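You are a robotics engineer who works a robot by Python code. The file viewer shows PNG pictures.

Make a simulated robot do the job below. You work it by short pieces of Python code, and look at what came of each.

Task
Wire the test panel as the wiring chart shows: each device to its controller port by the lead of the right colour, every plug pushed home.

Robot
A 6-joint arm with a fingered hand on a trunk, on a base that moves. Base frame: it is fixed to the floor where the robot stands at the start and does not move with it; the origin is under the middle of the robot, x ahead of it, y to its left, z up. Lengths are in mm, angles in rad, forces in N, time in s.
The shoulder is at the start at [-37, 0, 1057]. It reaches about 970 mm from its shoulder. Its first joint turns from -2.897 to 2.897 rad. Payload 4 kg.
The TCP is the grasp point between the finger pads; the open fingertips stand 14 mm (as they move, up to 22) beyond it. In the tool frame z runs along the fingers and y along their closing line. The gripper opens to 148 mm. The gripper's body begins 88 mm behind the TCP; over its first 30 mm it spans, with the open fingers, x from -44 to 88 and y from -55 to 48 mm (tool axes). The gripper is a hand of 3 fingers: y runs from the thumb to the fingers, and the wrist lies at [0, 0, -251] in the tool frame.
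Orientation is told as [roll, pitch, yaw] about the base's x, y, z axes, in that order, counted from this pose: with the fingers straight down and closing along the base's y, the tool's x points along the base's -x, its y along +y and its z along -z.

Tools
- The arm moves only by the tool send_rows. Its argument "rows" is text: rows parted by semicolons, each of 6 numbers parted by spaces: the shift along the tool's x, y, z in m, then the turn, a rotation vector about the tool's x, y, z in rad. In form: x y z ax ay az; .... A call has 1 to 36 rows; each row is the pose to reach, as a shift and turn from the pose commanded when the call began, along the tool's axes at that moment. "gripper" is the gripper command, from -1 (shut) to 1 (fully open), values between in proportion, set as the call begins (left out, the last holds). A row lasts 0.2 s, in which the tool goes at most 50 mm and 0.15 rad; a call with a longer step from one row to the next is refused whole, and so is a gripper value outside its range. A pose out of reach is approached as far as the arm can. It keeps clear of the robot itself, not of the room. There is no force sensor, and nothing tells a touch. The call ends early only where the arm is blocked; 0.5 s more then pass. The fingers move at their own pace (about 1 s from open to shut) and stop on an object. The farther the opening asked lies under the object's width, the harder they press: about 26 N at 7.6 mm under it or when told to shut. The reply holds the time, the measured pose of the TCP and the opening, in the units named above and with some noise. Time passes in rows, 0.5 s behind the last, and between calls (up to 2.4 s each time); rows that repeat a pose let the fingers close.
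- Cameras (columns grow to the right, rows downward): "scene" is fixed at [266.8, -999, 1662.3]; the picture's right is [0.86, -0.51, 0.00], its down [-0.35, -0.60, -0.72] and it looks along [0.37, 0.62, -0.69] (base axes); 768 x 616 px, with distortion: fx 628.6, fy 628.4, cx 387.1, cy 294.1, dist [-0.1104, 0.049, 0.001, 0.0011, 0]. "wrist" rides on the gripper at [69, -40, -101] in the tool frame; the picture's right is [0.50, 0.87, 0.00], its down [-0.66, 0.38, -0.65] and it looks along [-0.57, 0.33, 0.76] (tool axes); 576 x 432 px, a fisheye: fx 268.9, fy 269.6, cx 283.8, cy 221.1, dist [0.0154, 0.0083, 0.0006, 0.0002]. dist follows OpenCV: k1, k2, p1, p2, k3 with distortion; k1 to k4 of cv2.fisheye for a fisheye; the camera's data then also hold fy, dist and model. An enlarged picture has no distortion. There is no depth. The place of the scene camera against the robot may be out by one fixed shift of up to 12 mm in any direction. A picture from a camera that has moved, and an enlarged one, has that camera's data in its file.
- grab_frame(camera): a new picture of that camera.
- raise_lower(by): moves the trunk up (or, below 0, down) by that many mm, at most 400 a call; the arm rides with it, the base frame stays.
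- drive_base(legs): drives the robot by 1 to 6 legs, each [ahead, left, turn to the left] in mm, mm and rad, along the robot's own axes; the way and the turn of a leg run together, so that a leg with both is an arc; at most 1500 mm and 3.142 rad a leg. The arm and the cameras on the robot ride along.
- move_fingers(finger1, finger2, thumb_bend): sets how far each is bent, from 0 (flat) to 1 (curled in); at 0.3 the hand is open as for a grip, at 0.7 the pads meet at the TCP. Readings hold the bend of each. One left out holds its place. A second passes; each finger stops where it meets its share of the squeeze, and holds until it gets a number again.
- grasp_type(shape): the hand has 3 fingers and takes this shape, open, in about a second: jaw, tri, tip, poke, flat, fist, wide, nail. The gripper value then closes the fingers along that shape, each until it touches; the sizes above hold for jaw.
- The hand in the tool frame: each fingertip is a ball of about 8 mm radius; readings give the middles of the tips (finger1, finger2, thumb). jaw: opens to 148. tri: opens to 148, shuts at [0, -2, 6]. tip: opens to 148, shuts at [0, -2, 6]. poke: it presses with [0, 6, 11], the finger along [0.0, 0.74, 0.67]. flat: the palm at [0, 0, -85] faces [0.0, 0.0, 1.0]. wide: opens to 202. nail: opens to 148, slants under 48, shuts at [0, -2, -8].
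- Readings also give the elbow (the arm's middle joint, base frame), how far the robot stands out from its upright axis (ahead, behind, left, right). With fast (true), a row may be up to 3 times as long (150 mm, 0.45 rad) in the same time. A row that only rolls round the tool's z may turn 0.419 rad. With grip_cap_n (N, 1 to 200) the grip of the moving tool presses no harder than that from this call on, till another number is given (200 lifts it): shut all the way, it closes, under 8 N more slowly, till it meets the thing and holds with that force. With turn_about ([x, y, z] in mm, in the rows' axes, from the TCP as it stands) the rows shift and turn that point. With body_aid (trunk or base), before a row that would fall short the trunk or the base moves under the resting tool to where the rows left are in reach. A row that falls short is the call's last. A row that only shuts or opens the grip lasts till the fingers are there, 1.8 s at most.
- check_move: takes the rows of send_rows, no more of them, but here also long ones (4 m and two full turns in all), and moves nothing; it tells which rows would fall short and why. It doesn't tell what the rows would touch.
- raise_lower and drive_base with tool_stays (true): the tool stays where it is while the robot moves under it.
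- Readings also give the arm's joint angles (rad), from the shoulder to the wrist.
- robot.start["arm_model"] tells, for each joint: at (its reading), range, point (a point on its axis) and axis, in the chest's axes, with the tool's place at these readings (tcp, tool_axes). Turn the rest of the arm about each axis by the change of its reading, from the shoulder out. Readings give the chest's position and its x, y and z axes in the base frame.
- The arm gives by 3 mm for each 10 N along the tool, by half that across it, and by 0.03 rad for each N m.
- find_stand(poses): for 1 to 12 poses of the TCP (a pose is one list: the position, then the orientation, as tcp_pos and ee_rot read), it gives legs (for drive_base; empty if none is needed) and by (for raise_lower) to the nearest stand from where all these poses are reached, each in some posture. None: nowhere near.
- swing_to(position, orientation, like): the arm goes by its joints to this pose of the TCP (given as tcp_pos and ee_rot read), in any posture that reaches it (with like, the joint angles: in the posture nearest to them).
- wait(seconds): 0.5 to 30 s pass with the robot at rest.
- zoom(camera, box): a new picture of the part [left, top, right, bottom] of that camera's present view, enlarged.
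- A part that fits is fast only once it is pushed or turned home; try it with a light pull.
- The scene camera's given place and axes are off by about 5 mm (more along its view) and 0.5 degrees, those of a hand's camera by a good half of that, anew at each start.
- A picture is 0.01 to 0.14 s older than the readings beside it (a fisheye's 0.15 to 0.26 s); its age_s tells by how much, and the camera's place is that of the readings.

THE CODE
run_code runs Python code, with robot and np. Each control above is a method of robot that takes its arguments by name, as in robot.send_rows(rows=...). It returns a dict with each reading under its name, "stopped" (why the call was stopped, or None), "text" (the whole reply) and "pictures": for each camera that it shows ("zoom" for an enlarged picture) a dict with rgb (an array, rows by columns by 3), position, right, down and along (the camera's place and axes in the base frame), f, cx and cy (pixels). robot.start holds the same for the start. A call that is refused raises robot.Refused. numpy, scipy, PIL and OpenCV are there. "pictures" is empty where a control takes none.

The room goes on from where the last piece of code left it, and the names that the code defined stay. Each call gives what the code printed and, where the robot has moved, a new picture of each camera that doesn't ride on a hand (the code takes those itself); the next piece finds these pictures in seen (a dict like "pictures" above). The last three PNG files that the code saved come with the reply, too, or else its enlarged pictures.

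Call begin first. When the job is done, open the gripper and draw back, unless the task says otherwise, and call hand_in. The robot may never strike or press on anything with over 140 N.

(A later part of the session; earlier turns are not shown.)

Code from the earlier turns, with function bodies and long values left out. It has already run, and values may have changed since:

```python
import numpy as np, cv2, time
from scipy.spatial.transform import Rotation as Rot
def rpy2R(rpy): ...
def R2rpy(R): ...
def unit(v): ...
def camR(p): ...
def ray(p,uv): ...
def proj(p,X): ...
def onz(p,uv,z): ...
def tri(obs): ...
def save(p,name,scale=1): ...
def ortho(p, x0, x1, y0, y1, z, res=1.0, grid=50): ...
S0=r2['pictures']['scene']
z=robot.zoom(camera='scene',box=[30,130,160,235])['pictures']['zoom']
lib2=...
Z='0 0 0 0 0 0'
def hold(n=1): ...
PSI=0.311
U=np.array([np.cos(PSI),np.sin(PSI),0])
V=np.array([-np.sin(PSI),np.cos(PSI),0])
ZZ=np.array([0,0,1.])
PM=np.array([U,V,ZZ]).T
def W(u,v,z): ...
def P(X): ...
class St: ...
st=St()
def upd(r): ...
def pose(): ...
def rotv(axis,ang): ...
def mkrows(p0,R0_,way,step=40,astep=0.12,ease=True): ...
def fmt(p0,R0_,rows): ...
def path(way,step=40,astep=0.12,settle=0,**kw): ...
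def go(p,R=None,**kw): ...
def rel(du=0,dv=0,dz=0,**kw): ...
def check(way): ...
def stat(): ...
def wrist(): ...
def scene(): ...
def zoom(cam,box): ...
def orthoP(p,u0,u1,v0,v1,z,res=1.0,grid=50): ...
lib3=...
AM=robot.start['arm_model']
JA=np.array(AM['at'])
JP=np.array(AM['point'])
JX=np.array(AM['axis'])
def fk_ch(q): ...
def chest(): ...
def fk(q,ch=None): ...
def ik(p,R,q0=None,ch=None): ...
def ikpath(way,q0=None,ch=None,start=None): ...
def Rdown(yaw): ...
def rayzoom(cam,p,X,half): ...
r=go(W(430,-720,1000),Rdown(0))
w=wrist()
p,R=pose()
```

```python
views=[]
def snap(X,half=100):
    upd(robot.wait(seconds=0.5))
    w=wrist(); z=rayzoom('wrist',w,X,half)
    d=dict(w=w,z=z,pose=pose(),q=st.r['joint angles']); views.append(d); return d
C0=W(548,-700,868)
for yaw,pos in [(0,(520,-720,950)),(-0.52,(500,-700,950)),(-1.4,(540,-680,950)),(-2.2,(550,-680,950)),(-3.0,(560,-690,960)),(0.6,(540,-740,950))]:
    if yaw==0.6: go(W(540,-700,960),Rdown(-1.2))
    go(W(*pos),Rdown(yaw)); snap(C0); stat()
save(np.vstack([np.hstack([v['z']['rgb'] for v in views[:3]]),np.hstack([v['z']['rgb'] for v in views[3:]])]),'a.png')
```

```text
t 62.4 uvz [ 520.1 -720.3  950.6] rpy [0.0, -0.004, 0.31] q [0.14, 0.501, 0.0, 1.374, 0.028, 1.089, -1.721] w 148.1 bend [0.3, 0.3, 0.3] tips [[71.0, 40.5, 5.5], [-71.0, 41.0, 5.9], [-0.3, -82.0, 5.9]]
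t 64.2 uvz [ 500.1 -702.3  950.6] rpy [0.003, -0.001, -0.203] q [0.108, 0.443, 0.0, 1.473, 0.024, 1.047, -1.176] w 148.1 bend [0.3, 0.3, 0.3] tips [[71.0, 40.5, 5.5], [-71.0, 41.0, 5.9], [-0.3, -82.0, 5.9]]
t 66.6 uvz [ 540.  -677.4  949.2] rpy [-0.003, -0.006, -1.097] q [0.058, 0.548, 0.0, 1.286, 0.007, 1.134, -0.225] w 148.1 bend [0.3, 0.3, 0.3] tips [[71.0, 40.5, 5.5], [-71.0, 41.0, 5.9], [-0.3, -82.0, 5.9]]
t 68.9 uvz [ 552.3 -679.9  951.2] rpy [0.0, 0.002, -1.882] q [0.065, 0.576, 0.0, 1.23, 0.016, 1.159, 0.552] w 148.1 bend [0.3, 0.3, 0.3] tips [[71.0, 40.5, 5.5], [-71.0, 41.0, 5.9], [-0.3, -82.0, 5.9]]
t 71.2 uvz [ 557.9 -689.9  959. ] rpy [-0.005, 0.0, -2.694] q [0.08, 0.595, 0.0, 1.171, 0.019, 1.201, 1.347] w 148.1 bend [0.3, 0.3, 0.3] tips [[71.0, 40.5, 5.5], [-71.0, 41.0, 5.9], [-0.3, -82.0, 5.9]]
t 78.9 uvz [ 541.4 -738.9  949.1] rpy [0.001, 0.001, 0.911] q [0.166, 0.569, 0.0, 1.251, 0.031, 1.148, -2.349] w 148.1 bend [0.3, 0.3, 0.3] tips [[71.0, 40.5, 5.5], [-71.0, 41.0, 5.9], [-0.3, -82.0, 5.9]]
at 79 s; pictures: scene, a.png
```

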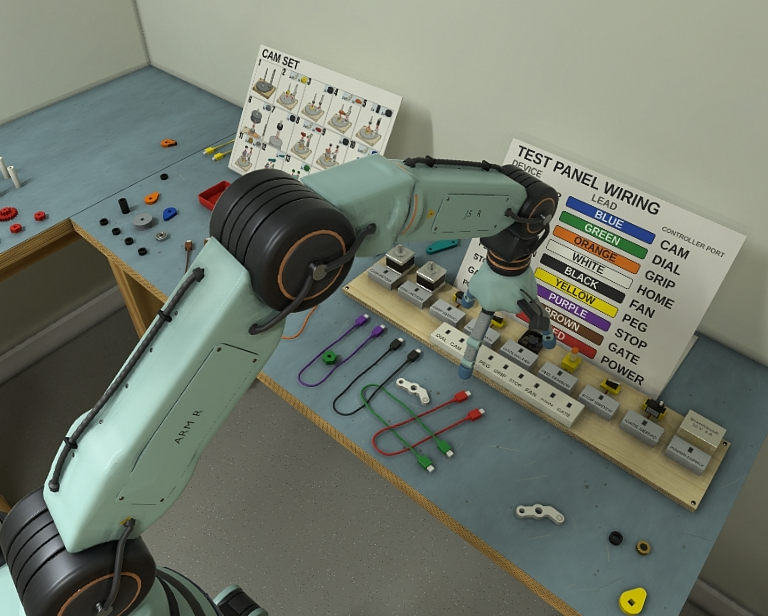

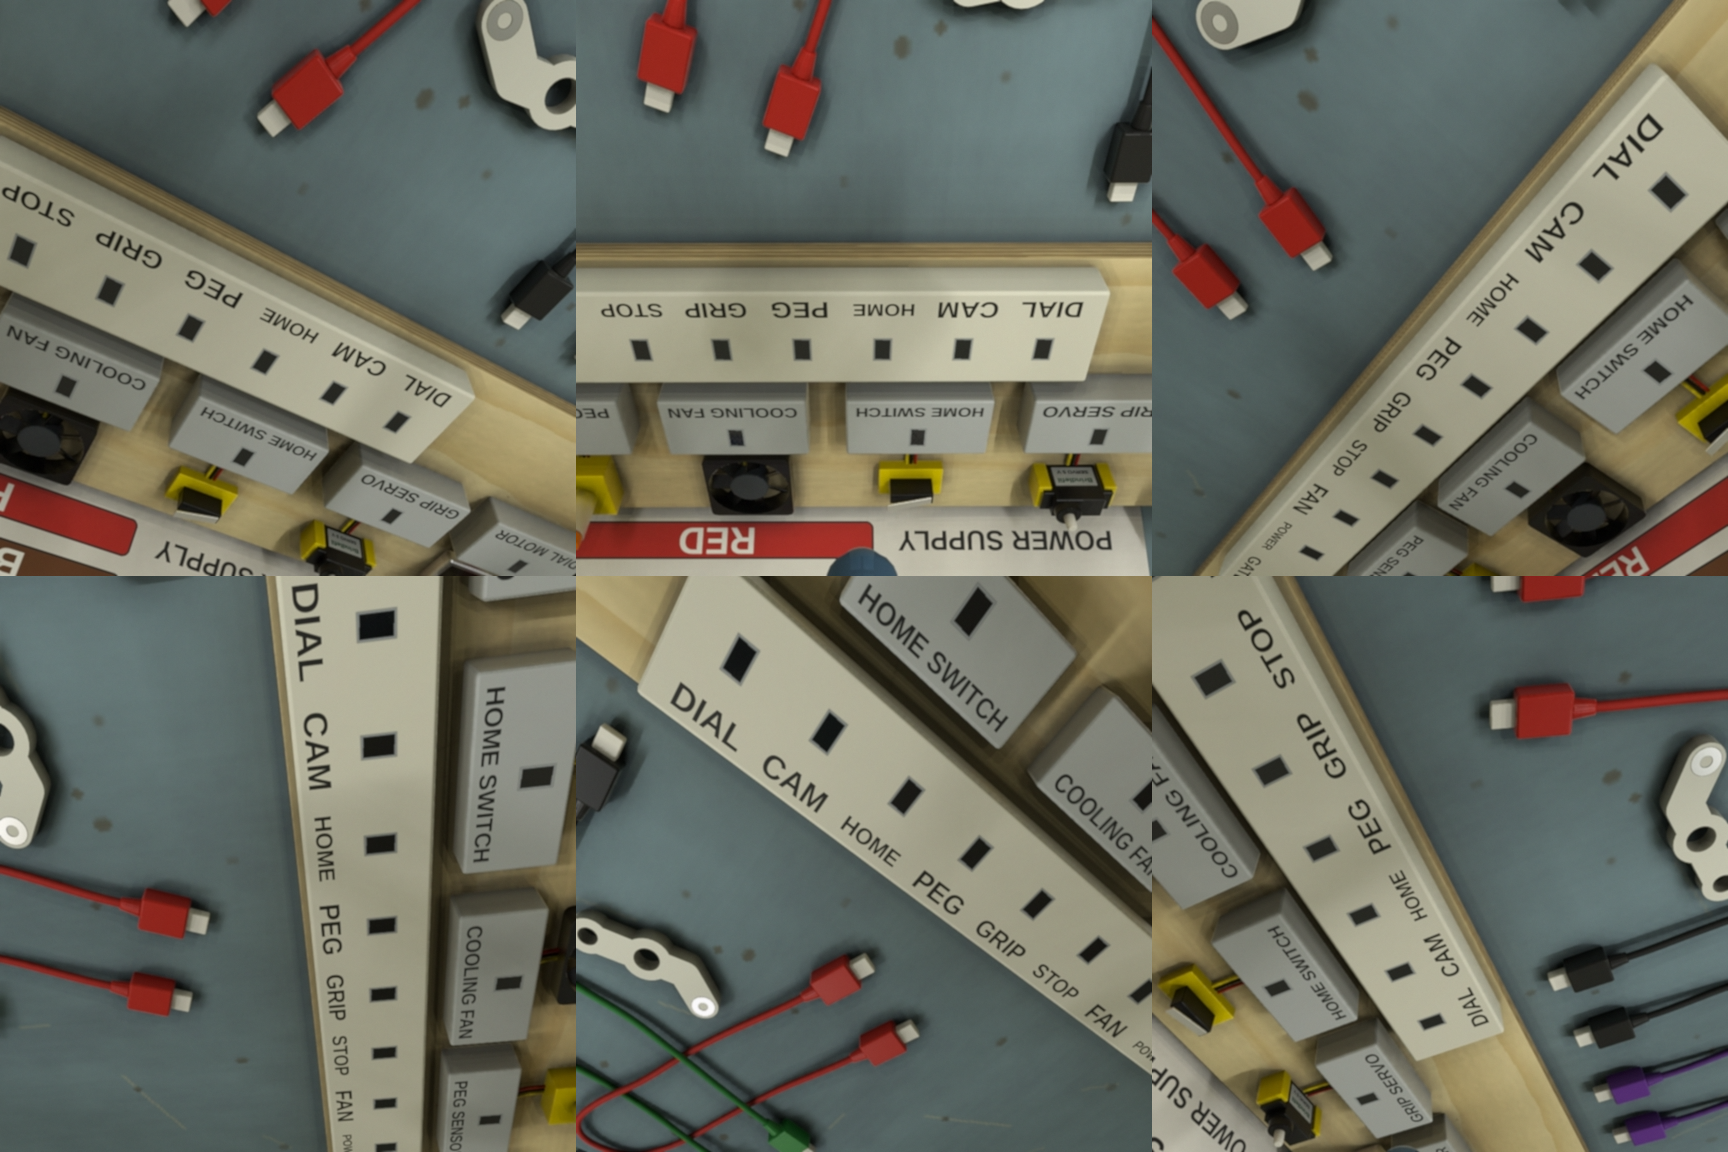

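```python
lib4=r'''
from scipy import ndimage as ndi
from scipy.optimize import least_squares
def blob(p,uv,rad=30):
    g=p['rgb'].astype(float).mean(2); u,v=int(round(uv[0])),int(round(uv[1]))
    x0,y0=max(0,u-rad),max(0,v-rad); s=g[y0:v+rad+1,x0:u+rad+1]
    if s.size==0: return None
    s=ndi.gaussian_filter(s,0.7)
    lo=np.percentile(s[max(0,v-y0-4):v-y0+5,max(0,u-x0-4):u-x0+5],20); hi=np.percentile(s,70)
    m=s<lo+0.4*(hi-lo); L,n=ndi.label(m)
    yy,xx=np.nonzero(m); k=np.argmin((yy-(v-y0))**2+(xx-(u-x0))**2); m=L==L[yy[k],xx[k]]
    m=ndi.binary_fill_holes(m); yy,xx=np.nonzero(m)
    return np.array([xx.mean()+x0,yy.mean()+y0]),m.sum()
'''
open('lib4.py','w').write(lib4); exec(lib4)
names=['DIAL','CAM','HOME','PEG','GRIP','STOP','FAN','POWER','GATE']
man=[{'STOP':(22,250),'GRIP':(110,290),'PEG':(190,328),'HOME':(264,362),'CAM':(333,393),'DIAL':(397,422),'dFAN':(66,386),'dHOME':(243,457),'dGRIP':(391,516)},
{'STOP':(641,350),'GRIP':(722,350),'PEG':(802,350),'HOME':(882,349),'CAM':(962,349),'DIAL':(1042,349),'dFAN':(736,438),'dHOME':(917,437),'dGRIP':(1098,437)},
{'DIAL':(1668,191),'CAM':(1595,266),'HOME':(1532,330),'PEG':(1476,386),'GRIP':(1427,435),'STOP':(1384,479),'FAN':(1346,517),'POWER':(1311,553),'dHOME':(1657,372),'dFAN':(1517,489)},
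{'DIAL':(377,625),'CAM':(379,745),'HOME':(380,844),'PEG':(382,926),'GRIP':(383,994),'STOP':(384,1053),'FAN':(385,1103),'dHOME':(537,777),'dFAN':(509,983),'dPEG':(490,1119)},
{'DIAL':(740,658),'CAM':(828,732),'HOME':(906,796),'PEG':(976,854),'GRIP':(1038,904),'STOP':(1094,949),'dHOME':(973,611)},
{'STOP':(1213,679),'GRIP':(1272,771),'PEG':(1321,849),'HOME':(1363,915),'CAM':(1400,972),'DIAL':(1432,1021),'dHOME':(1277,988),'dGRIP':(1367,1099)}]
obs=[]
for i,m in enumerate(man):
    for k,uv in m.items():
        uv=np.array(uv)-[576*(i%3),576*(i//3)]
        c,n=blob(views[i]['z'],uv); obs.append((i,k,c))
for k in names+['dGRIP','dHOME','dFAN']:
    o=[(views[i]['z'],c) for i,kk,c in obs if kk==k]
    if len(o)>1:
        X,res=tri(o); print(k,P(X).round(1),res)
for v in views:
    p,R=v['pose']; print(R.T@(v['z']['position']-p), Rot.from_matrix(R.T@camR(v['z'])).as_rotvec(), np.abs(v['z']['position']-v['w']['position']).max(), v['z']['f'],v['z']['cx'],v['z']['cy'],Rot.from_matrix(camR(v['w']).T@camR(v['z'])).as_rotvec())
```

```text
DIAL [ 577.1 -632.4  854. ] [0.64 0.12 0.37 0.55 1.24 0.53]
CAM [ 577.4 -662.1  854.1] [0.74 0.23 0.51 0.53 1.25 0.52]
HOME [ 577.7 -691.8  854.1] [0.84 0.37 0.61 0.59 1.17 0.45]
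PEG [ 578.  -721.4  854.1] [0.92 0.51 0.63 0.55 1.02 0.38]
GRIP [ 578.3 -751.1  854. ] [0.93 0.64 0.68 0.5  0.86 0.29]
STOP [ 578.7 -780.9  854. ] [0.95 0.8  0.76 0.49 0.6  0.25]
FAN [ 579.5 -812.3  852. ] [0.55 0.55]
dGRIP [ 622.5 -600.7  854.7] [0.3  0.21 0.32]
dHOME [ 624.1 -675.5  854.1] [0.82 0.43 0.72 0.68 1.2  0.44]
dFAN [ 624.8 -750.6  853.9] [0.72 0.81 0.69 0.64]
[  67.597  -39.54  -101.671] [-0.645 -0.372  1.   ] 0.0 668.9 271.3 422.0 [0. 0. 0.]
[  67.965  -39.021 -103.286] [-0.644 -0.373  1.001] 0.0 681.2 280.7 383.3 [0. 0. 0.]
[  67.327  -40.315 -101.985] [-0.644 -0.369  1.   ] 0.0 655.6 315.9 457.1 [0. 0. 0.]
[  66.346  -40.288 -102.668] [-0.645 -0.373  0.999] 0.0 651.2 290.4 470.0 [0. 0. 0.]
[  68.017  -37.517 -101.714] [-0.646 -0.371  1.002] 0.0 638.2 287.1 500.3 [0. 0. 0.]
[  70.064  -39.742 -103.67 ] [-0.645 -0.374  0.999] 0.0 671.9 245.9 408.1 [0. 0. 0.]
at 79 s; pictures: none, as the robot has not moved
```

```python
keys=sorted(set(k for _,k,_ in obs if sum(kk==k for _,kk,_ in obs)>1))
def corr(p,c):
    q=dict(p); Rc=camR(p); q['position']=np.array(p['position'])+Rc@c[:3]; R2=Rc@Rot.from_rotvec(c[3:6]/100).as_matrix()
    q['right'],q['down'],q['along']=R2.T; return q
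X0=np.array([tri([(views[i]['z'],c) for i,kk,c in obs if kk==k])[0] for k in keys])
def res(x):
    c=x[:6]; X=x[6:].reshape(-1,3); cs=[corr(v['z'],c) for v in views]; o=[]
    for i,k,uv in obs:
        if k in keys: o+=list(proj(cs[i],X[keys.index(k)])-uv)
    return np.r_[o,c[:3]/3*0.5,c[3:]/0.5*0.5]
s=least_squares(res,np.r_[np.zeros(6),X0.ravel()]); print(s.x[:6], np.sqrt(np.mean(s.fun**2)))
for k,X in zip(keys,s.x[6:].reshape(-1,3)): print(k,P(X).round(2))
oo=[o for o in obs if o[1] in keys]; rr=s.fun[:-6].reshape(-1,2)
for i in range(6): print(i, rr[[o[0]==i for o in oo]].mean(0), rr[[o[0]==i for o in oo]].std(0))
```

```text
[-4.833  1.43   0.692  0.151  2.547 -2.664] 0.726390529136945
CAM [ 575.28 -661.62  856.49]
DIAL [ 573.94 -632.28  856.44]
FAN [ 582.24 -809.23  855.27]
GRIP [ 579.41 -749.62  856.43]
HOME [ 576.63 -690.95  856.55]
PEG [ 578.   -720.27  856.55]
STOP [ 580.9  -779.05  856.31]
dFAN [ 625.11 -747.37  856.62]
dGRIP [ 618.73 -598.57  855.93]
dHOME [ 621.95 -673.24  856.4 ]
0 [-0.925 -0.56 ] [0.51  0.492]
1 [ 0.401 -0.014] [0.545 0.175]
2 [0.512 0.749] [0.337 0.48 ]
3 [-0.259 -0.184] [0.398 0.554]
4 [-0.238 -0.138] [0.43  0.255]
5 [0.585 0.133] [0.403 0.379]
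at 79 s; pictures: none, as the robot has not moved
```

```python
def Rtilt(yaw,lean_dir,th):
    # start from Rdown(yaw); lean the hand (wrist) toward horizontal direction lean_dir (panel angle) by th
    d=W(np.cos(lean_dir),np.sin(lean_dir),0)
    return rotv(np.cross(ZZ,d),th)@Rdown(yaw)
C0=W(578,-750,854)
n0=len(views)
for pos,R in [((540,-750,950),Rtilt(0,np.pi,0.5)),((570,-740,950),Rtilt(0,np.pi/2,0.6)),((560,-760,960),Rtilt(-0.3,-np.pi/2,0.5)),((570,-740,960),Rtilt(-2.1,np.pi,0.6)),((560,-750,960),Rtilt(-2.1,-np.pi/2,0.4)),((560,-750,910),Rdown(-0.5))]:
    print(ikpath([(W(*pos),R)])[-1])
    go(W(*pos),R); snap(C0); stat()
save(np.vstack([np.hstack([v['z']['rgb'] for v in views[n0:n0+3]]),np.hstack([v['z']['rgb'] for v in views[n0+3:]])]),'a.png',0.6)
z=rayzoom('wrist',views[-1]['w'],C0,36); save(z,'b.png'); print(z['f'])
```

```text
[ 0.229  0.319  0.     1.803  0.392  0.383 -2.118  0.   ]
t 81.2 uvz [ 538.4 -750.5  950.4] rpy [0.0, -0.506, 0.313] q [0.232, 0.314, 0.0, 1.808, 0.408, 0.379, -2.136] w 148.1 bend [0.3, 0.3, 0.3] tips [[71.0, 40.5, 5.5], [-71.0, 41.0, 5.9], [-0.3, -82.0, 5.9]]
[-0.075  0.679  0.     1.173 -0.652  1.241 -1.24   0.   ]
t 83.5 uvz [ 571.4 -739.2  949.9] rpy [-0.602, 0.007, 0.317] q [-0.075, 0.684, 0.0, 1.161, -0.649, 1.25, -1.251] w 148.1 bend [0.3, 0.3, 0.3] tips [[71.0, 40.5, 5.5], [-71.0, 41.0, 5.9], [-0.3, -82.0, 5.9]]
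[ 0.38   0.778  0.     0.934  0.528  1.485 -1.758  0.   ]
t 86.5 uvz [ 559.  -761.   960.8] rpy [0.483, 0.135, 0.042] q [0.38, 0.771, 0.0, 0.941, 0.531, 1.477, -1.763] w 148.1 bend [0.3, 0.3, 0.3] tips [[71.0, 40.5, 5.5], [-71.0, 41.0, 5.9], [-0.3, -82.0, 5.9]]
[ 0.205  0.337  0.     1.781  0.515  0.294 -0.115  0.   ]
t 90.4 uvz [ 571.2 -739.7  959.6] rpy [0.531, 0.292, -1.709] q [0.202, 0.339, 0.0, 1.777, 0.51, 0.297, -0.105] w 148.1 bend [0.3, 0.3, 0.3] tips [[71.0, 40.5, 5.5], [-71.0, 41.0, 5.9], [-0.3, -82.0, 5.9]]
[0.333 0.726 0.    0.998 0.44  1.408 0.089 0.   ]
t 92.6 uvz [ 559.1 -749.7  960.4] rpy [-0.21, 0.343, -1.829] q [0.332, 0.721, 0.0, 1.005, 0.442, 1.403, 0.094] w 148.1 bend [0.3, 0.3, 0.3] tips [[71.0, 40.5, 5.5], [-71.0, 41.0, 5.9], [-0.3, -82.0, 5.9]]
[ 0.177  0.669  0.     1.184  0.034  1.115 -1.261  0.   ]
t 96.3 uvz [ 559.5 -750.2  909.6] rpy [-0.002, 0.0, -0.186] q [0.176, 0.672, 0.0, 1.178, 0.031, 1.119, -1.262] w 148.1 bend [0.3, 0.3, 0.3] tips [[71.0, 40.5, 5.5], [-71.0, 41.0, 5.9], [-0.3, -82.0, 5.9]]
2075.9
at 96 s; pictures: scene, a.png, b.png
```

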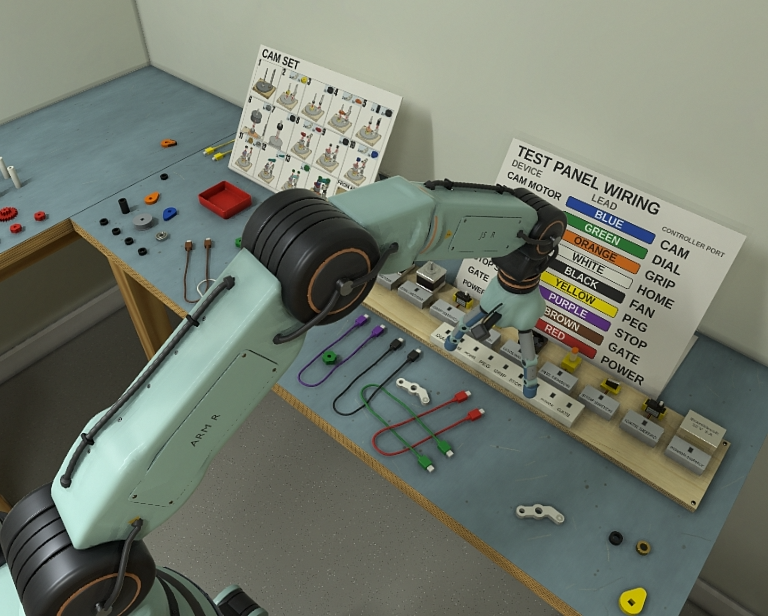

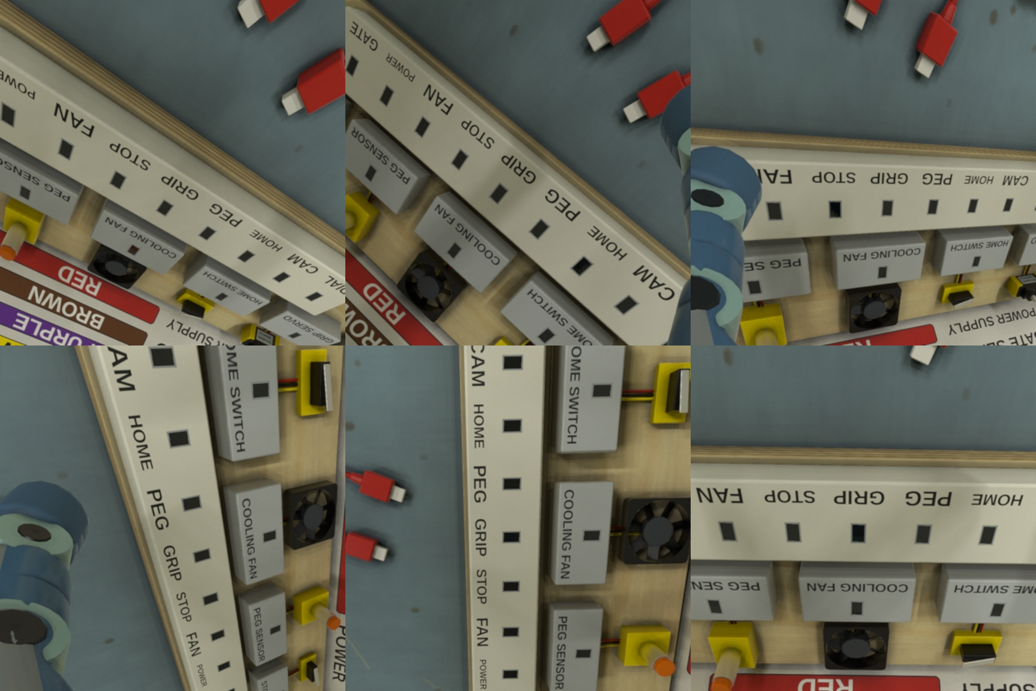

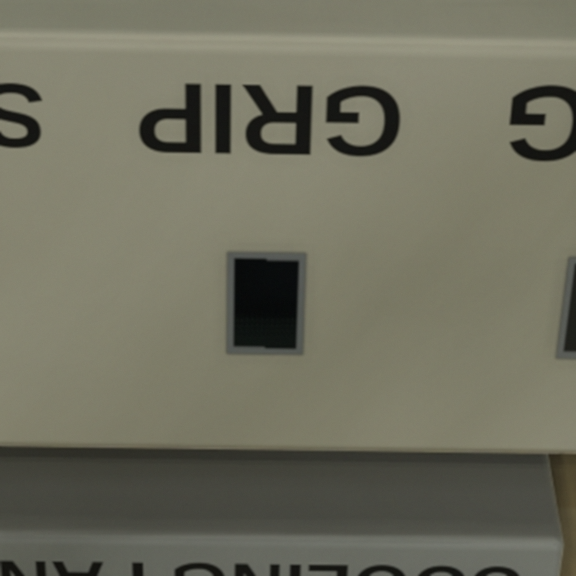

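```python
nom={n:W(578.3+0.3*(i-4),-751.1-29.7*(i-4),854) for i,n in enumerate(names)}
dn=['dCAM','dDIAL','dGRIP','dHOME','dFAN','dPEG','dSTOP','dGATE','dPOWER']
nom.update({n:W(624.8+0.8*(i-4),-750.6-75*(i-4),854) for i,n in enumerate(dn)})
skip={(8,'POWER'),(8,'GATE'),(8,'dSTOP')}
obs=[o for o in obs if o[0]<6]
for i in range(6,12):
    z=views[i]['z']
    for k,X in nom.items():
        uv=proj(z,X)
        if min(uv)>20 and max(uv)<556 and (i,k) not in skip:
            c,n=blob(z,uv)
            if np.linalg.norm(c-uv)<9 and 80<n<1500: obs.append((i,k,c))
            else: print('rej',i,k,c-uv,n)
keys=sorted(set(k for _,k,_ in obs if sum(kk==k for _,kk,_ in obs)>1)); nv=len(views)
def bundle(sp,sr):
    def res(x):
        c=x[:6]; e=x[6:6+6*nv].reshape(-1,6); X=x[6+6*nv:].reshape(-1,3); cs=[corr(v['z'],c+e[j]) for j,v in enumerate(views)]; o=[]
        for i,k,uv in obs:
            if k in keys: o+=list((proj(cs[i],X[keys.index(k)])-uv)/0.25)
        return np.r_[o,c[:3]/3,c[3:]/0.5,(e[:,:3]/sp).ravel(),(e[:,3:]/sr).ravel()]
    s=least_squares(res,np.r_[np.zeros(6+6*nv),np.array([nom[k] for k in keys]).ravel()]); return s
s=bundle(0.3,0.1); print(s.x[:6],np.sqrt(np.mean(s.fun**2)),np.sqrt(np.diag(np.linalg.inv(s.jac.T@s.jac)))[:6]); print(s.x[6:6+6*nv].reshape(-1,6))
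for k,X in zip(keys,s.x[6+6*nv:].reshape(-1,3)): print(k,P(X).round(2))
CC=s.x[:6].copy()
offs=np.array([np.r_[v['pose'][1].T@(v['z']['position']-v['pose'][0]), Rot.from_matrix(v['pose'][1].T@camR(v['z'])).as_rotvec()] for v in views]); print(offs.mean(0),offs.std(0))
```

```text
[-0.773 -1.768 -0.297 -0.445  0.158  0.362] 0.6383485229000664 [0.225 0.26  0.532 0.075 0.112 0.137]
[[-0.504 -0.023 -0.705  0.002 -0.072 -0.054]
 [ 0.316  0.01   0.627  0.006  0.09   0.   ]
 [ 0.115  0.528 -0.443 -0.128 -0.009  0.058]
 [-0.029 -0.055  0.675  0.042 -0.069  0.069]
 [-0.685  0.266 -0.972 -0.02  -0.079 -0.03 ]
 [-0.187 -0.074  0.619  0.076 -0.062  0.029]
 [ 0.051 -0.142 -0.747  0.038  0.051 -0.044]
 [ 0.08  -0.771  0.517  0.126  0.015 -0.111]
 [-0.069  0.039  0.201 -0.039 -0.01   0.09 ]
 [ 0.538 -0.156 -0.129  0.013  0.084  0.102]
 [-0.266  0.204  0.482 -0.099 -0.069 -0.1  ]
 [ 0.632  0.157 -0.13  -0.033  0.136  0.005]]
CAM [ 577.75 -661.93  852.67]
DIAL [ 577.53 -632.07  852.73]
FAN [ 578.75 -811.46  852.75]
GRIP [ 578.33 -751.63  852.72]
HOME [ 577.95 -691.83  852.71]
PEG [ 578.13 -721.74  852.72]
POWER [ 578.95 -841.38  852.71]
STOP [ 578.57 -781.54  852.74]
dFAN [ 625.18 -751.34  852.74]
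dGRIP [ 624.24 -599.75  852.61]
dHOME [ 624.67 -675.58  852.72]
dPEG [ 625.71 -827.13  852.78]
[  67.902  -39.814 -102.53    -0.645   -0.372    1.001] [1.042 1.013 0.583 0.001 0.001 0.002]
at 96 s; pictures: none, as the robot has not moved
```

```python
Xs={k:X for k,X in zip(keys,s.x[6+6*nv:].reshape(-1,3))}
PSI=0.3178
U=np.array([np.cos(PSI),np.sin(PSI),0]); V=np.array([-np.sin(PSI),np.cos(PSI),0]); PM=np.array([U,V,ZZ]).T
g=P(Xs['GRIP']); print(g, P(Xs['dFAN']), P(Xs['DIAL']),P(Xs['POWER']))
SOCK={n:np.array([g[0],g[1]-30*(i-4),852.6]) for i,n in enumerate(names)}
SOCK.update({n:np.array([g[0]+47,g[1]-76*(i-4),852.6]) for i,n in enumerate(dn)})
def wz(X,half):
    w=corr(wrist(),CC); uv=proj(w,X)
    return corr(zoom('wrist',[uv[0]-half,uv[1]-half,uv[0]+half,uv[1]+half]),CC)
G1=onz(S0,(446,449),830); print(P(G1))
pv=[]
for yaw,off in [(-0.5,(0,0,60)),(0.8,(0,0,60)),(-2.0,(0,0,60))]:
    go(G1+W(*off),Rdown(yaw)); upd(robot.wait(seconds=0.5)); pv.append(wz(G1,45)); stat()
save(np.hstack([p['rgb'] for p in pv]),'a.png')
```

```text
[ 573.202 -755.546  852.716] [ 620.058 -755.57   852.745] [ 573.221 -635.978  852.726] [ 573.218 -845.298  852.713]
[ 393.489 -757.628  830.   ]
t 98.2 uvz [ 394.7 -758.6  892.3] rpy [-0.002, 0.0, -0.186] q [0.248, 0.328, 0.0, 1.89, 0.059, 0.754, -1.361] w 148.1 bend [0.3, 0.3, 0.3] tips [[71.0, 40.5, 5.5], [-71.0, 41.0, 5.9], [-0.3, -82.0, 5.9]]
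t 101.2 uvz [ 393.8 -758.   887.5] rpy [0.0, 0.001, 1.124] q [0.244, 0.33, 0.0, 1.897, 0.059, 0.745, -2.667] w 148.1 bend [0.3, 0.3, 0.3] tips [[71.0, 40.5, 5.5], [-71.0, 41.0, 5.9], [-0.3, -82.0, 5.9]]
t 107.2 uvz [ 391.8 -756.3  889.5] rpy [0.002, 0.006, -1.691] q [0.248, 0.325, 0.0, 1.901, 0.07, 0.745, 0.133] w 148.1 bend [0.3, 0.3, 0.3] tips [[71.0, 40.5, 5.5], [-71.0, 41.0, 5.9], [-0.3, -82.0, 5.9]]
at 107 s; pictures: scene, a.png
```

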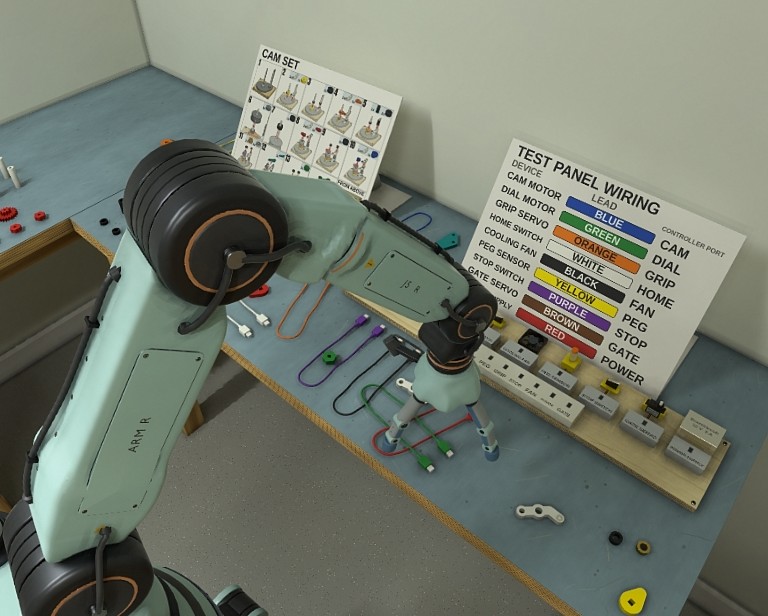

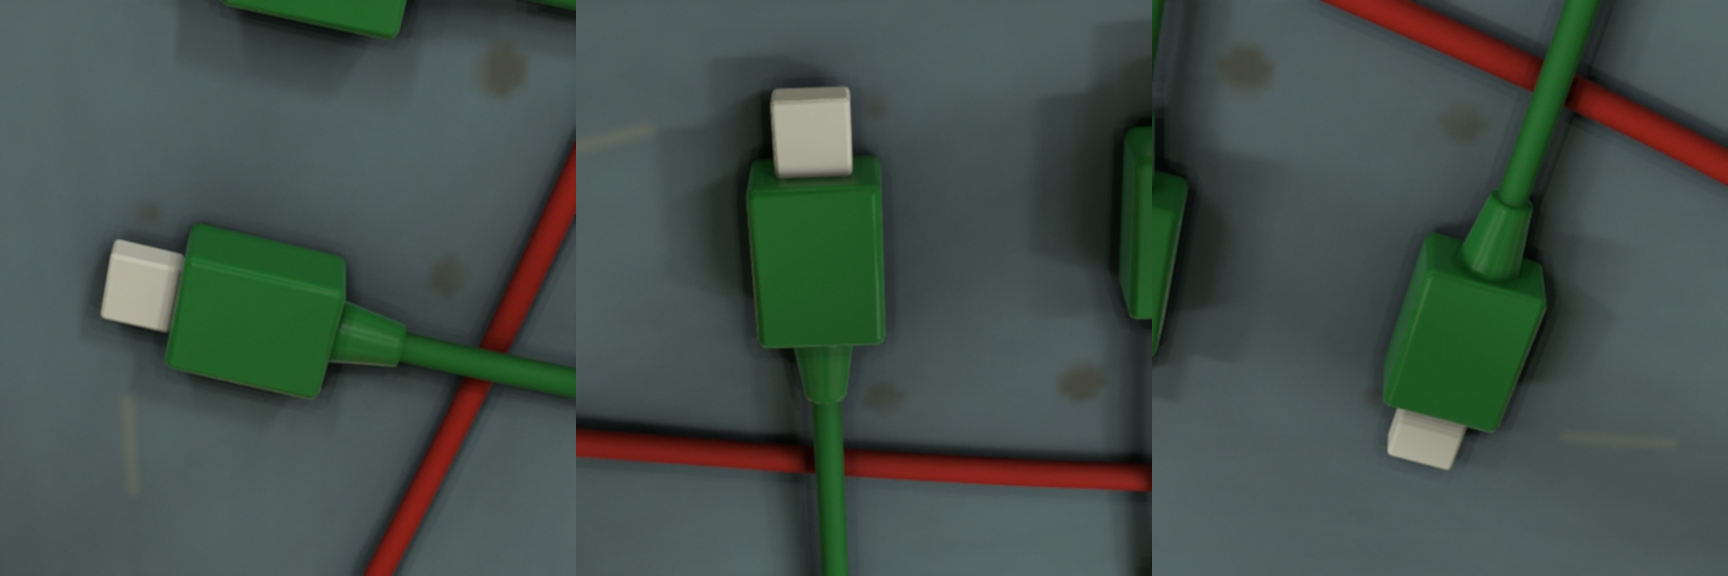

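```python
def o3(*a): return [(pv[i],np.array(uv)-[576*i,0]) for i,uv in enumerate(a) if uv is not None]
for a in [((447,278),(884,398),(1463,123)),((502,70),(1082,384),(1246,68))]:
    X,r_=tri(o3(*a)); print(P(X),r_)
# (a: along, +tip; w: +near(-u); n: up)
pts=[('b',0,1,1,((188,252),(882,190),(1383,404))),('b',0,-1,1,((165,365),(748,192),(1496,433))),('b',-1,1,1,((345,287),(886,344),(1419,273))),('b',-1,-1,1,((317,399),(759,347),(1547,301))),
('b',0,1,-1,((196,224),(880,156),None)),('b',0,-1,-1,(None,(752,159),None)),('b',-1,1,-1,((346,258),None,(1428,234))),('b',-1,-1,-1,(None,None,(1541,260))),
('t',1,1,1,((112,257),(851,100),(1387,454))),('t',1,-1,1,((101,317),(771,102),(1451,470))),('t',1,1,-1,((118,239),(849,87),None)),('t',1,-1,-1,(None,(774,89),None)),('t',0,1,1,(None,(852,175),None)),('t',0,-1,1,(None,(776,177),None)),
('c',-1,0,0,((404,346),(826,396),(1515,205)))]
def resf(x):
    c=x[:3]; R=Rot.from_rotvec(x[3:6]).as_matrix(); L,Wd,T,l,w_,t,cl=x[6:13]; sh=x[13:].reshape(3,2); o=[]
    for k,a,b,n,uvs in pts:
        loc={'b':(a*L,-b*Wd/2,n*T/2),'t':(a*l,-b*w_/2,n*t/2),'c':(-L-cl,0,0)}[k]
        for i,uv in enumerate(uvs):
            if uv is not None: o+=list(proj(pv[i],c+R@np.array(loc))+sh[i]-(np.array(uv)-[576*i,0]))
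    return np.r_[o,sh.ravel()/4]
s2=least_squares(resf,np.r_[G1,0,0,-1.6,20,15,10,8,8,5,8,np.zeros(6)]); print(P(s2.x[:3]),s2.x[3:],np.sqrt(np.mean(s2.fun**2)))
```

```text
[ 394.833 -740.251  821.034] [0.75 0.45 0.43]
[ 371.481 -736.382  821.096] [0.72 0.42 0.43]
[ 394.806 -771.221  826.227] [ 0.029  0.044 -1.459 17.5   13.787  8.543  8.019  7.823  3.853  8.242 12.837 -1.361 -3.737 -1.374  1.294  1.114] 2.0882098809110454
at 107 s; pictures: none, as the robot has not moved
```

```python
lib5=r'''
TZ=820.8
def resync():
    st.cmd=pose(); st.n=1
def blend():
    st.n=min(st.n+1,8); k=1/st.n
    p,R=pose(); pc,Rc=st.cmd
    st.cmd=(pc+(p-pc)*k, Rc@Rot.from_rotvec(Rot.from_matrix(Rc.T@R).as_rotvec()*k).as_matrix())
def path(way,step=40,astep=0.12,settle=0,free=False,**kw):
    p0,Rr=st.cmd
    rows=mkrows(p0,Rr,way,step,astep); rows+= [rows[-1]]*settle
    i=0
    while i<len(rows):
        j=i
        while j<len(rows) and j-i<36 and np.linalg.norm(Rot.from_matrix(Rr.T@rows[j][1]).as_rotvec())<2.8: j+=1
        r=upd(robot.send_rows(rows=fmt(p0,Rr,rows[i:j]),**kw))
        kw.pop('gripper',None)
        if r.get('stopped'):
            print(r['text']); resync(); raise RuntimeError('stopped')
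        p0,Rr=rows[j-1]; i=j; st.cmd=(p0,Rr)
    p,R=pose()
    if np.linalg.norm(p-st.cmd[0])>6: print('pose error',P(p-st.cmd[0]), r['text'][:200])
    if free: blend()
    return r
def go(p,R=None,**kw):
    if R is None: R=st.cmd[1]
    return path([(np.asarray(p,float),R)],**kw)
def rel(du=0,dv=0,dz=0,**kw):
    p,R=st.cmd; return go(p+W(du,dv,dz),R,**kw)
def grip(g,n=3,**kw): return upd(robot.send_rows(rows=hold(n),gripper=g,**kw))
def fingers(f1=None,f2=None,th=None):
    k={a:b for a,b in dict(finger1=f1,finger2=f2,thumb_bend=th).items() if b is not None}
    return upd(robot.move_fingers(**k))
def wait(s=0.5): return upd(robot.wait(seconds=s))
def stat():
    r=st.r; p,R=pose()
    print('t',r['t'],'cmd',P(st.cmd[0]).round(1),'err',P(p-st.cmd[0]).round(1),'q',np.round(r['joint angles'],2),'w',r['width'],'bend',r['bend'],'tips',r['fingertips'])
'''
open('lib5.py','w').write(lib5); exec(lib5)
resync()
# camera in tool frame
offs=np.array([np.r_[v['pose'][1].T@(corr(v['z'],CC)['position']-v['pose'][0]), Rot.from_matrix(v['pose'][1].T@camR(corr(v['z'],CC))).as_rotvec()] for v in views]).mean(0)
CT=offs[:3]; CR=Rot.from_rotvec(offs[3:]).as_matrix(); print(CT,CR)
def intool(p):
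    q=dict(p); q['position']=CT; q['right'],q['down'],q['along']=CR.T; return q
go(W(440,-850,900),Rdown(0),free=True)
fingers(0.65,0.65,0.65); wait(1); stat()
z=zoom('wrist',[120,120,330,330]); save(z,'a.png',1.5); zt=intool(z)
print(proj(zt,st.r['fingertips'])*1.5)
s_=scene(); save(rayzoom('scene',s_,W(440,-850,925),55),'b.png')
```

```text
[  68.842  -41.249 -101.6  ] [[ 0.499 -0.655 -0.568]
 [ 0.867  0.374  0.33 ]
 [-0.003 -0.657  0.754]]
t 113.2 cmd [ 440.6 -849.8  900. ] err [0.5 0.2 0. ] q [ 0.39  0.48  0.    1.59  0.08  0.91 -2.02] w 15.0 bend [0.65, 0.65, 0.65] tips [[15.0, 9.3, 6.4], [-14.9, 9.2, 5.9], [-0.1, -16.9, 5.8]]
[[805.691 293.385]
 [696.939 433.245]
 [588.608 296.383]]
at 113 s; pictures: scene, a.png, b.png
```

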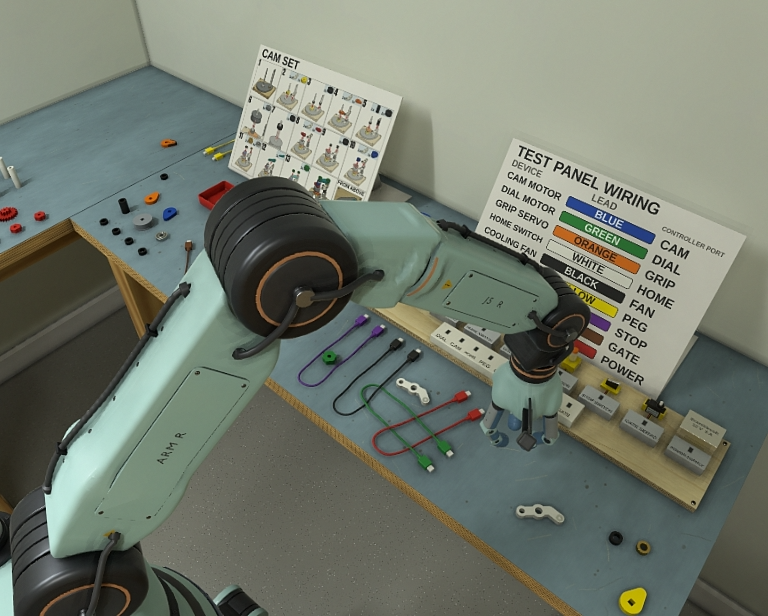

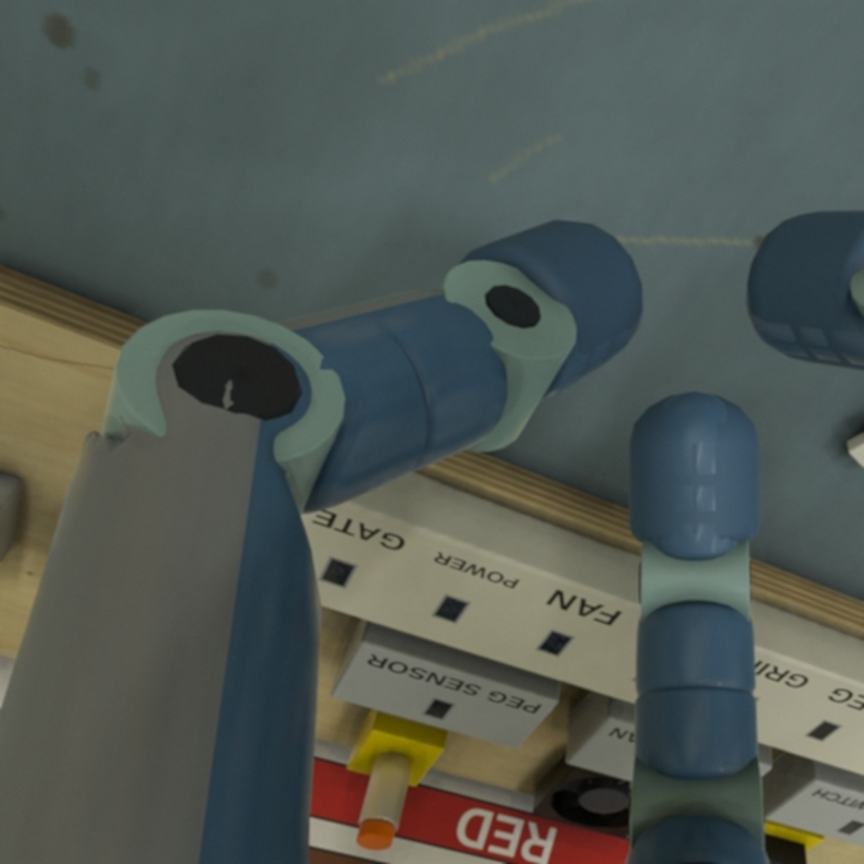

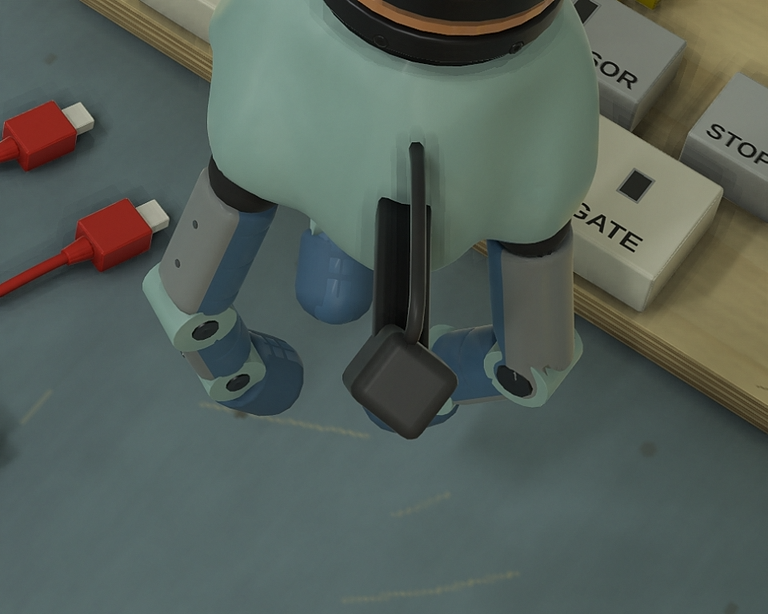

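```python
print(zt['f'])
for uv in [(513,306),(237,376)]:
    d=ray(zt,np.array(uv)/1.5); print(CT+d*(9.5-CT[0])/d[0])
fingers(0.6,0.6,0.6)
go(W(440,-850,845),free=False)
for zc in [840,838,836,835,834,833,832,831,830,829]:
    go(W(440,-850,zc)); w=corr(wrist(),CC); tp=w['position']-camR(w)@CR.T@CT
    print(zc, round(st.r['tcp_pos'][2],1), tp[2].round(1), st.r['fingertips'], st.r['bend'])
go(W(440,-850,860)); stat()
```

```text
614.8
[  9.5   -28.805 -17.351]
[  9.5   -49.438 -42.406]
840 840.5 840.6 [[22.9, 13.3, 5.7], [-22.4, 13.1, 5.2], [0.8, -27.3, 6.7]] [0.6, 0.6, 0.6]
838 837.6 838.5 [[22.9, 13.3, 5.7], [-22.4, 13.1, 5.2], [0.8, -27.3, 6.7]] [0.6, 0.6, 0.6]
836 836.1 836.5 [[22.9, 13.3, 5.7], [-22.4, 13.1, 5.2], [0.8, -27.3, 6.7]] [0.6, 0.6, 0.6]
835 836.4 835.1 [[22.9, 13.3, 5.7], [-22.4, 13.1, 5.2], [0.8, -27.3, 6.7]] [0.6, 0.6, 0.6]
834 836.0 834.8 [[22.9, 13.3, 5.7], [-22.4, 13.1, 5.2], [0.8, -27.3, 6.7]] [0.6, 0.6, 0.6]
833 833.6 834.3 [[23.0, 12.4, 4.6], [-22.8, 14.4, 5.6], [-0.7, -25.8, 5.5]] [0.6, 0.6, 0.6]
832 835.5 834.5 [[23.0, 13.6, 5.5], [-21.8, 13.3, 5.7], [-0.7, -25.8, 5.5]] [0.6, 0.61, 0.6]
831 835.6 834.9 [[22.3, 14.4, 5.7], [-24.9, 13.1, 5.9], [-0.7, -25.8, 5.5]] [0.6, 0.59, 0.6]
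830 834.6 834.8 [[20.3, 9.2, 6.5], [-22.8, 14.0, 5.8], [0.6, -27.5, 6.0]] [0.62, 0.6, 0.6]
pose error [1.428 1.053 6.1  ] t: 120.6
tcp_pos: [684.6, -668.5, 835.1]
ee_rot: [-0.003, 0.002, 0.326]
width: 37.3
shape: fingers
bend: [0.57, 0.6, 0.6]
fingertips: [[26.2, 17.5, 6.1], [-23.1, 12.2, 6.9], [0.6, -27.5, 6.0]]
joint a
829 835.1 835.9 [[26.2, 17.5, 6.1], [-23.1, 12.2, 6.9], [0.6, -27.5, 6.0]] [0.57, 0.6, 0.6]
t 121.3 cmd [ 440. -850.  860.] err [-0.2 -1.5  0.7] q [ 0.39  0.54  0.    1.62  0.09  0.83 -2.03] w 27.8 bend [0.62, 0.59, 0.61] tips [[21.1, 11.2, 4.9], [-23.4, 15.5, 6.3], [-0.3, -26.4, 5.4]]
at 121 s; pictures: scene
```

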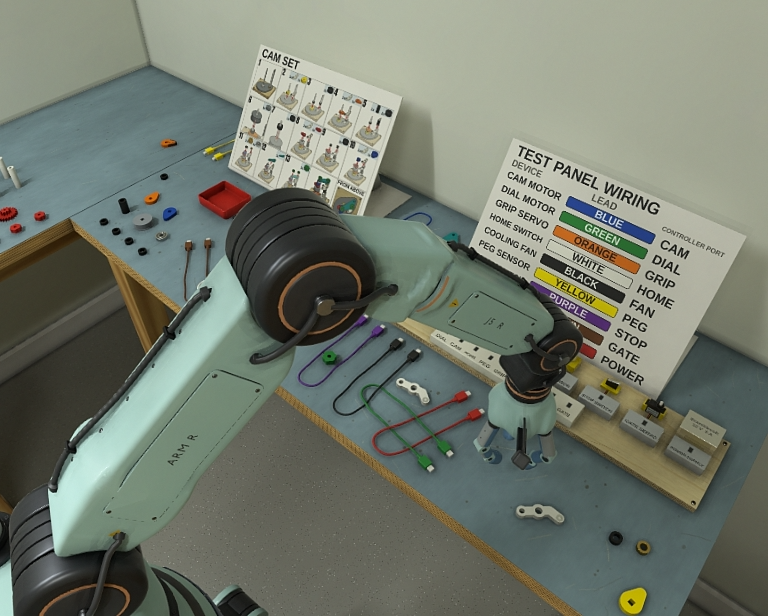

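```python
for i in range(3): wait(0.5); print(st.r['fingertips'],st.r['bend'])
def Rgrasp(a,th,top='th'):
    # a: plug axis (horizontal unit, toward tongue); hand leans back by th; 'top' finger over the plug
    z=a*np.sin(th)-ZZ*np.cos(th); e=a*np.cos(th)+ZZ*np.sin(th); y=-e; G=np.array([np.cross(y,z),y,z]).T
    return G@rotv([0,0,1],PHI[top])
PHI={'th':0,'f1':-2*np.pi/3,'f2':2*np.pi/3}
def camtcp():
    w=corr(wrist(),CC); R=camR(w)@CR.T; return w['position']-R@CT,R
fingers(0.62,0.62,0.6); wait(1); stat()
for th in [40,50,58]:
    R=Rgrasp(-V,np.radians(th)); mid=np.array([0,11.5,6])
    tc=W(450,-860,TZ+8)
    go(tc-R@mid+ZZ*20,R,free=True)
    if th==50: save(rayzoom('scene',scene(),tc+W(0,30,30),55),'b.png')
    out=[]
    for dz in [8,6,4,2,0,-2,-3]:
        go(tc-R@mid+ZZ*dz); p,Rm=camtcp(); out.append(round((p+Rm@mid)[2]-TZ,1))
        if out[-1]-(8+dz)>2.5: break
    print(th,out); go(tc-R@mid+ZZ*20); stat()
```

```text
[[22.0, 13.0, 5.7], [-22.4, 13.1, 6.2], [-0.3, -26.4, 5.4]] [0.6, 0.6, 0.61]
[[22.0, 13.0, 5.7], [-22.4, 13.1, 6.2], [-0.3, -26.4, 5.4]] [0.6, 0.6, 0.61]
[[22.0, 13.0, 5.7], [-22.4, 13.1, 6.2], [-0.3, -26.4, 5.4]] [0.6, 0.6, 0.61]
t 124.6 cmd [ 440. -850.  860.] err [ 0.2 -1.5  0.6] q [ 0.39  0.54  0.    1.62  0.09  0.83 -2.03] w 27.4 bend [0.62, 0.62, 0.61] tips [[19.5, 11.2, 5.9], [-19.8, 11.3, 6.1], [-0.3, -26.4, 5.4]]
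40 [np.float64(16.7), np.float64(14.9), np.float64(12.8), np.float64(9.9), np.float64(9.0), np.float64(7.6), np.float64(8.0)]
t 131.1 cmd [ 450.  -865.   860.8] err [ 0.3  0.8 -0.5] q [ 0.11  0.57  0.    1.74 -0.99  0.84 -0.93] w 28.2 bend [0.62, 0.61, 0.61] tips [[19.9, 12.3, 6.1], [-21.6, 11.6, 6.1], [-0.3, -26.4, 5.4]]
50 [np.float64(16.5), np.float64(14.1), np.float64(13.1), np.float64(9.9), np.float64(9.2), np.float64(7.6), np.float64(7.7)]
t 136.5 cmd [ 450.  -862.8  861.5] err [0.1 0.4 0.8] q [ 0.05  0.63  0.    1.75 -1.16  0.97 -0.74] w 27.7 bend [0.62, 0.61, 0.61] tips [[19.9, 12.2, 5.8], [-19.5, 11.9, 5.4], [-0.3, -26.4, 5.4]]
58 [np.float64(16.9), np.float64(14.4), np.float64(12.2), np.float64(11.3), np.float64(8.3), np.float64(7.5), np.float64(7.6)]
t 141.6 cmd [ 450.  -861.   861.7] err [0.2 0.  1.4] q [ 0.01  0.68  0.    1.74 -1.26  1.09 -0.62] w 28.4 bend [0.62, 0.61, 0.61] tips [[20.5, 12.3, 6.3], [-19.8, 12.1, 7.1], [-0.3, -26.4, 5.4]]
at 142 s; pictures: scene, b.png
```

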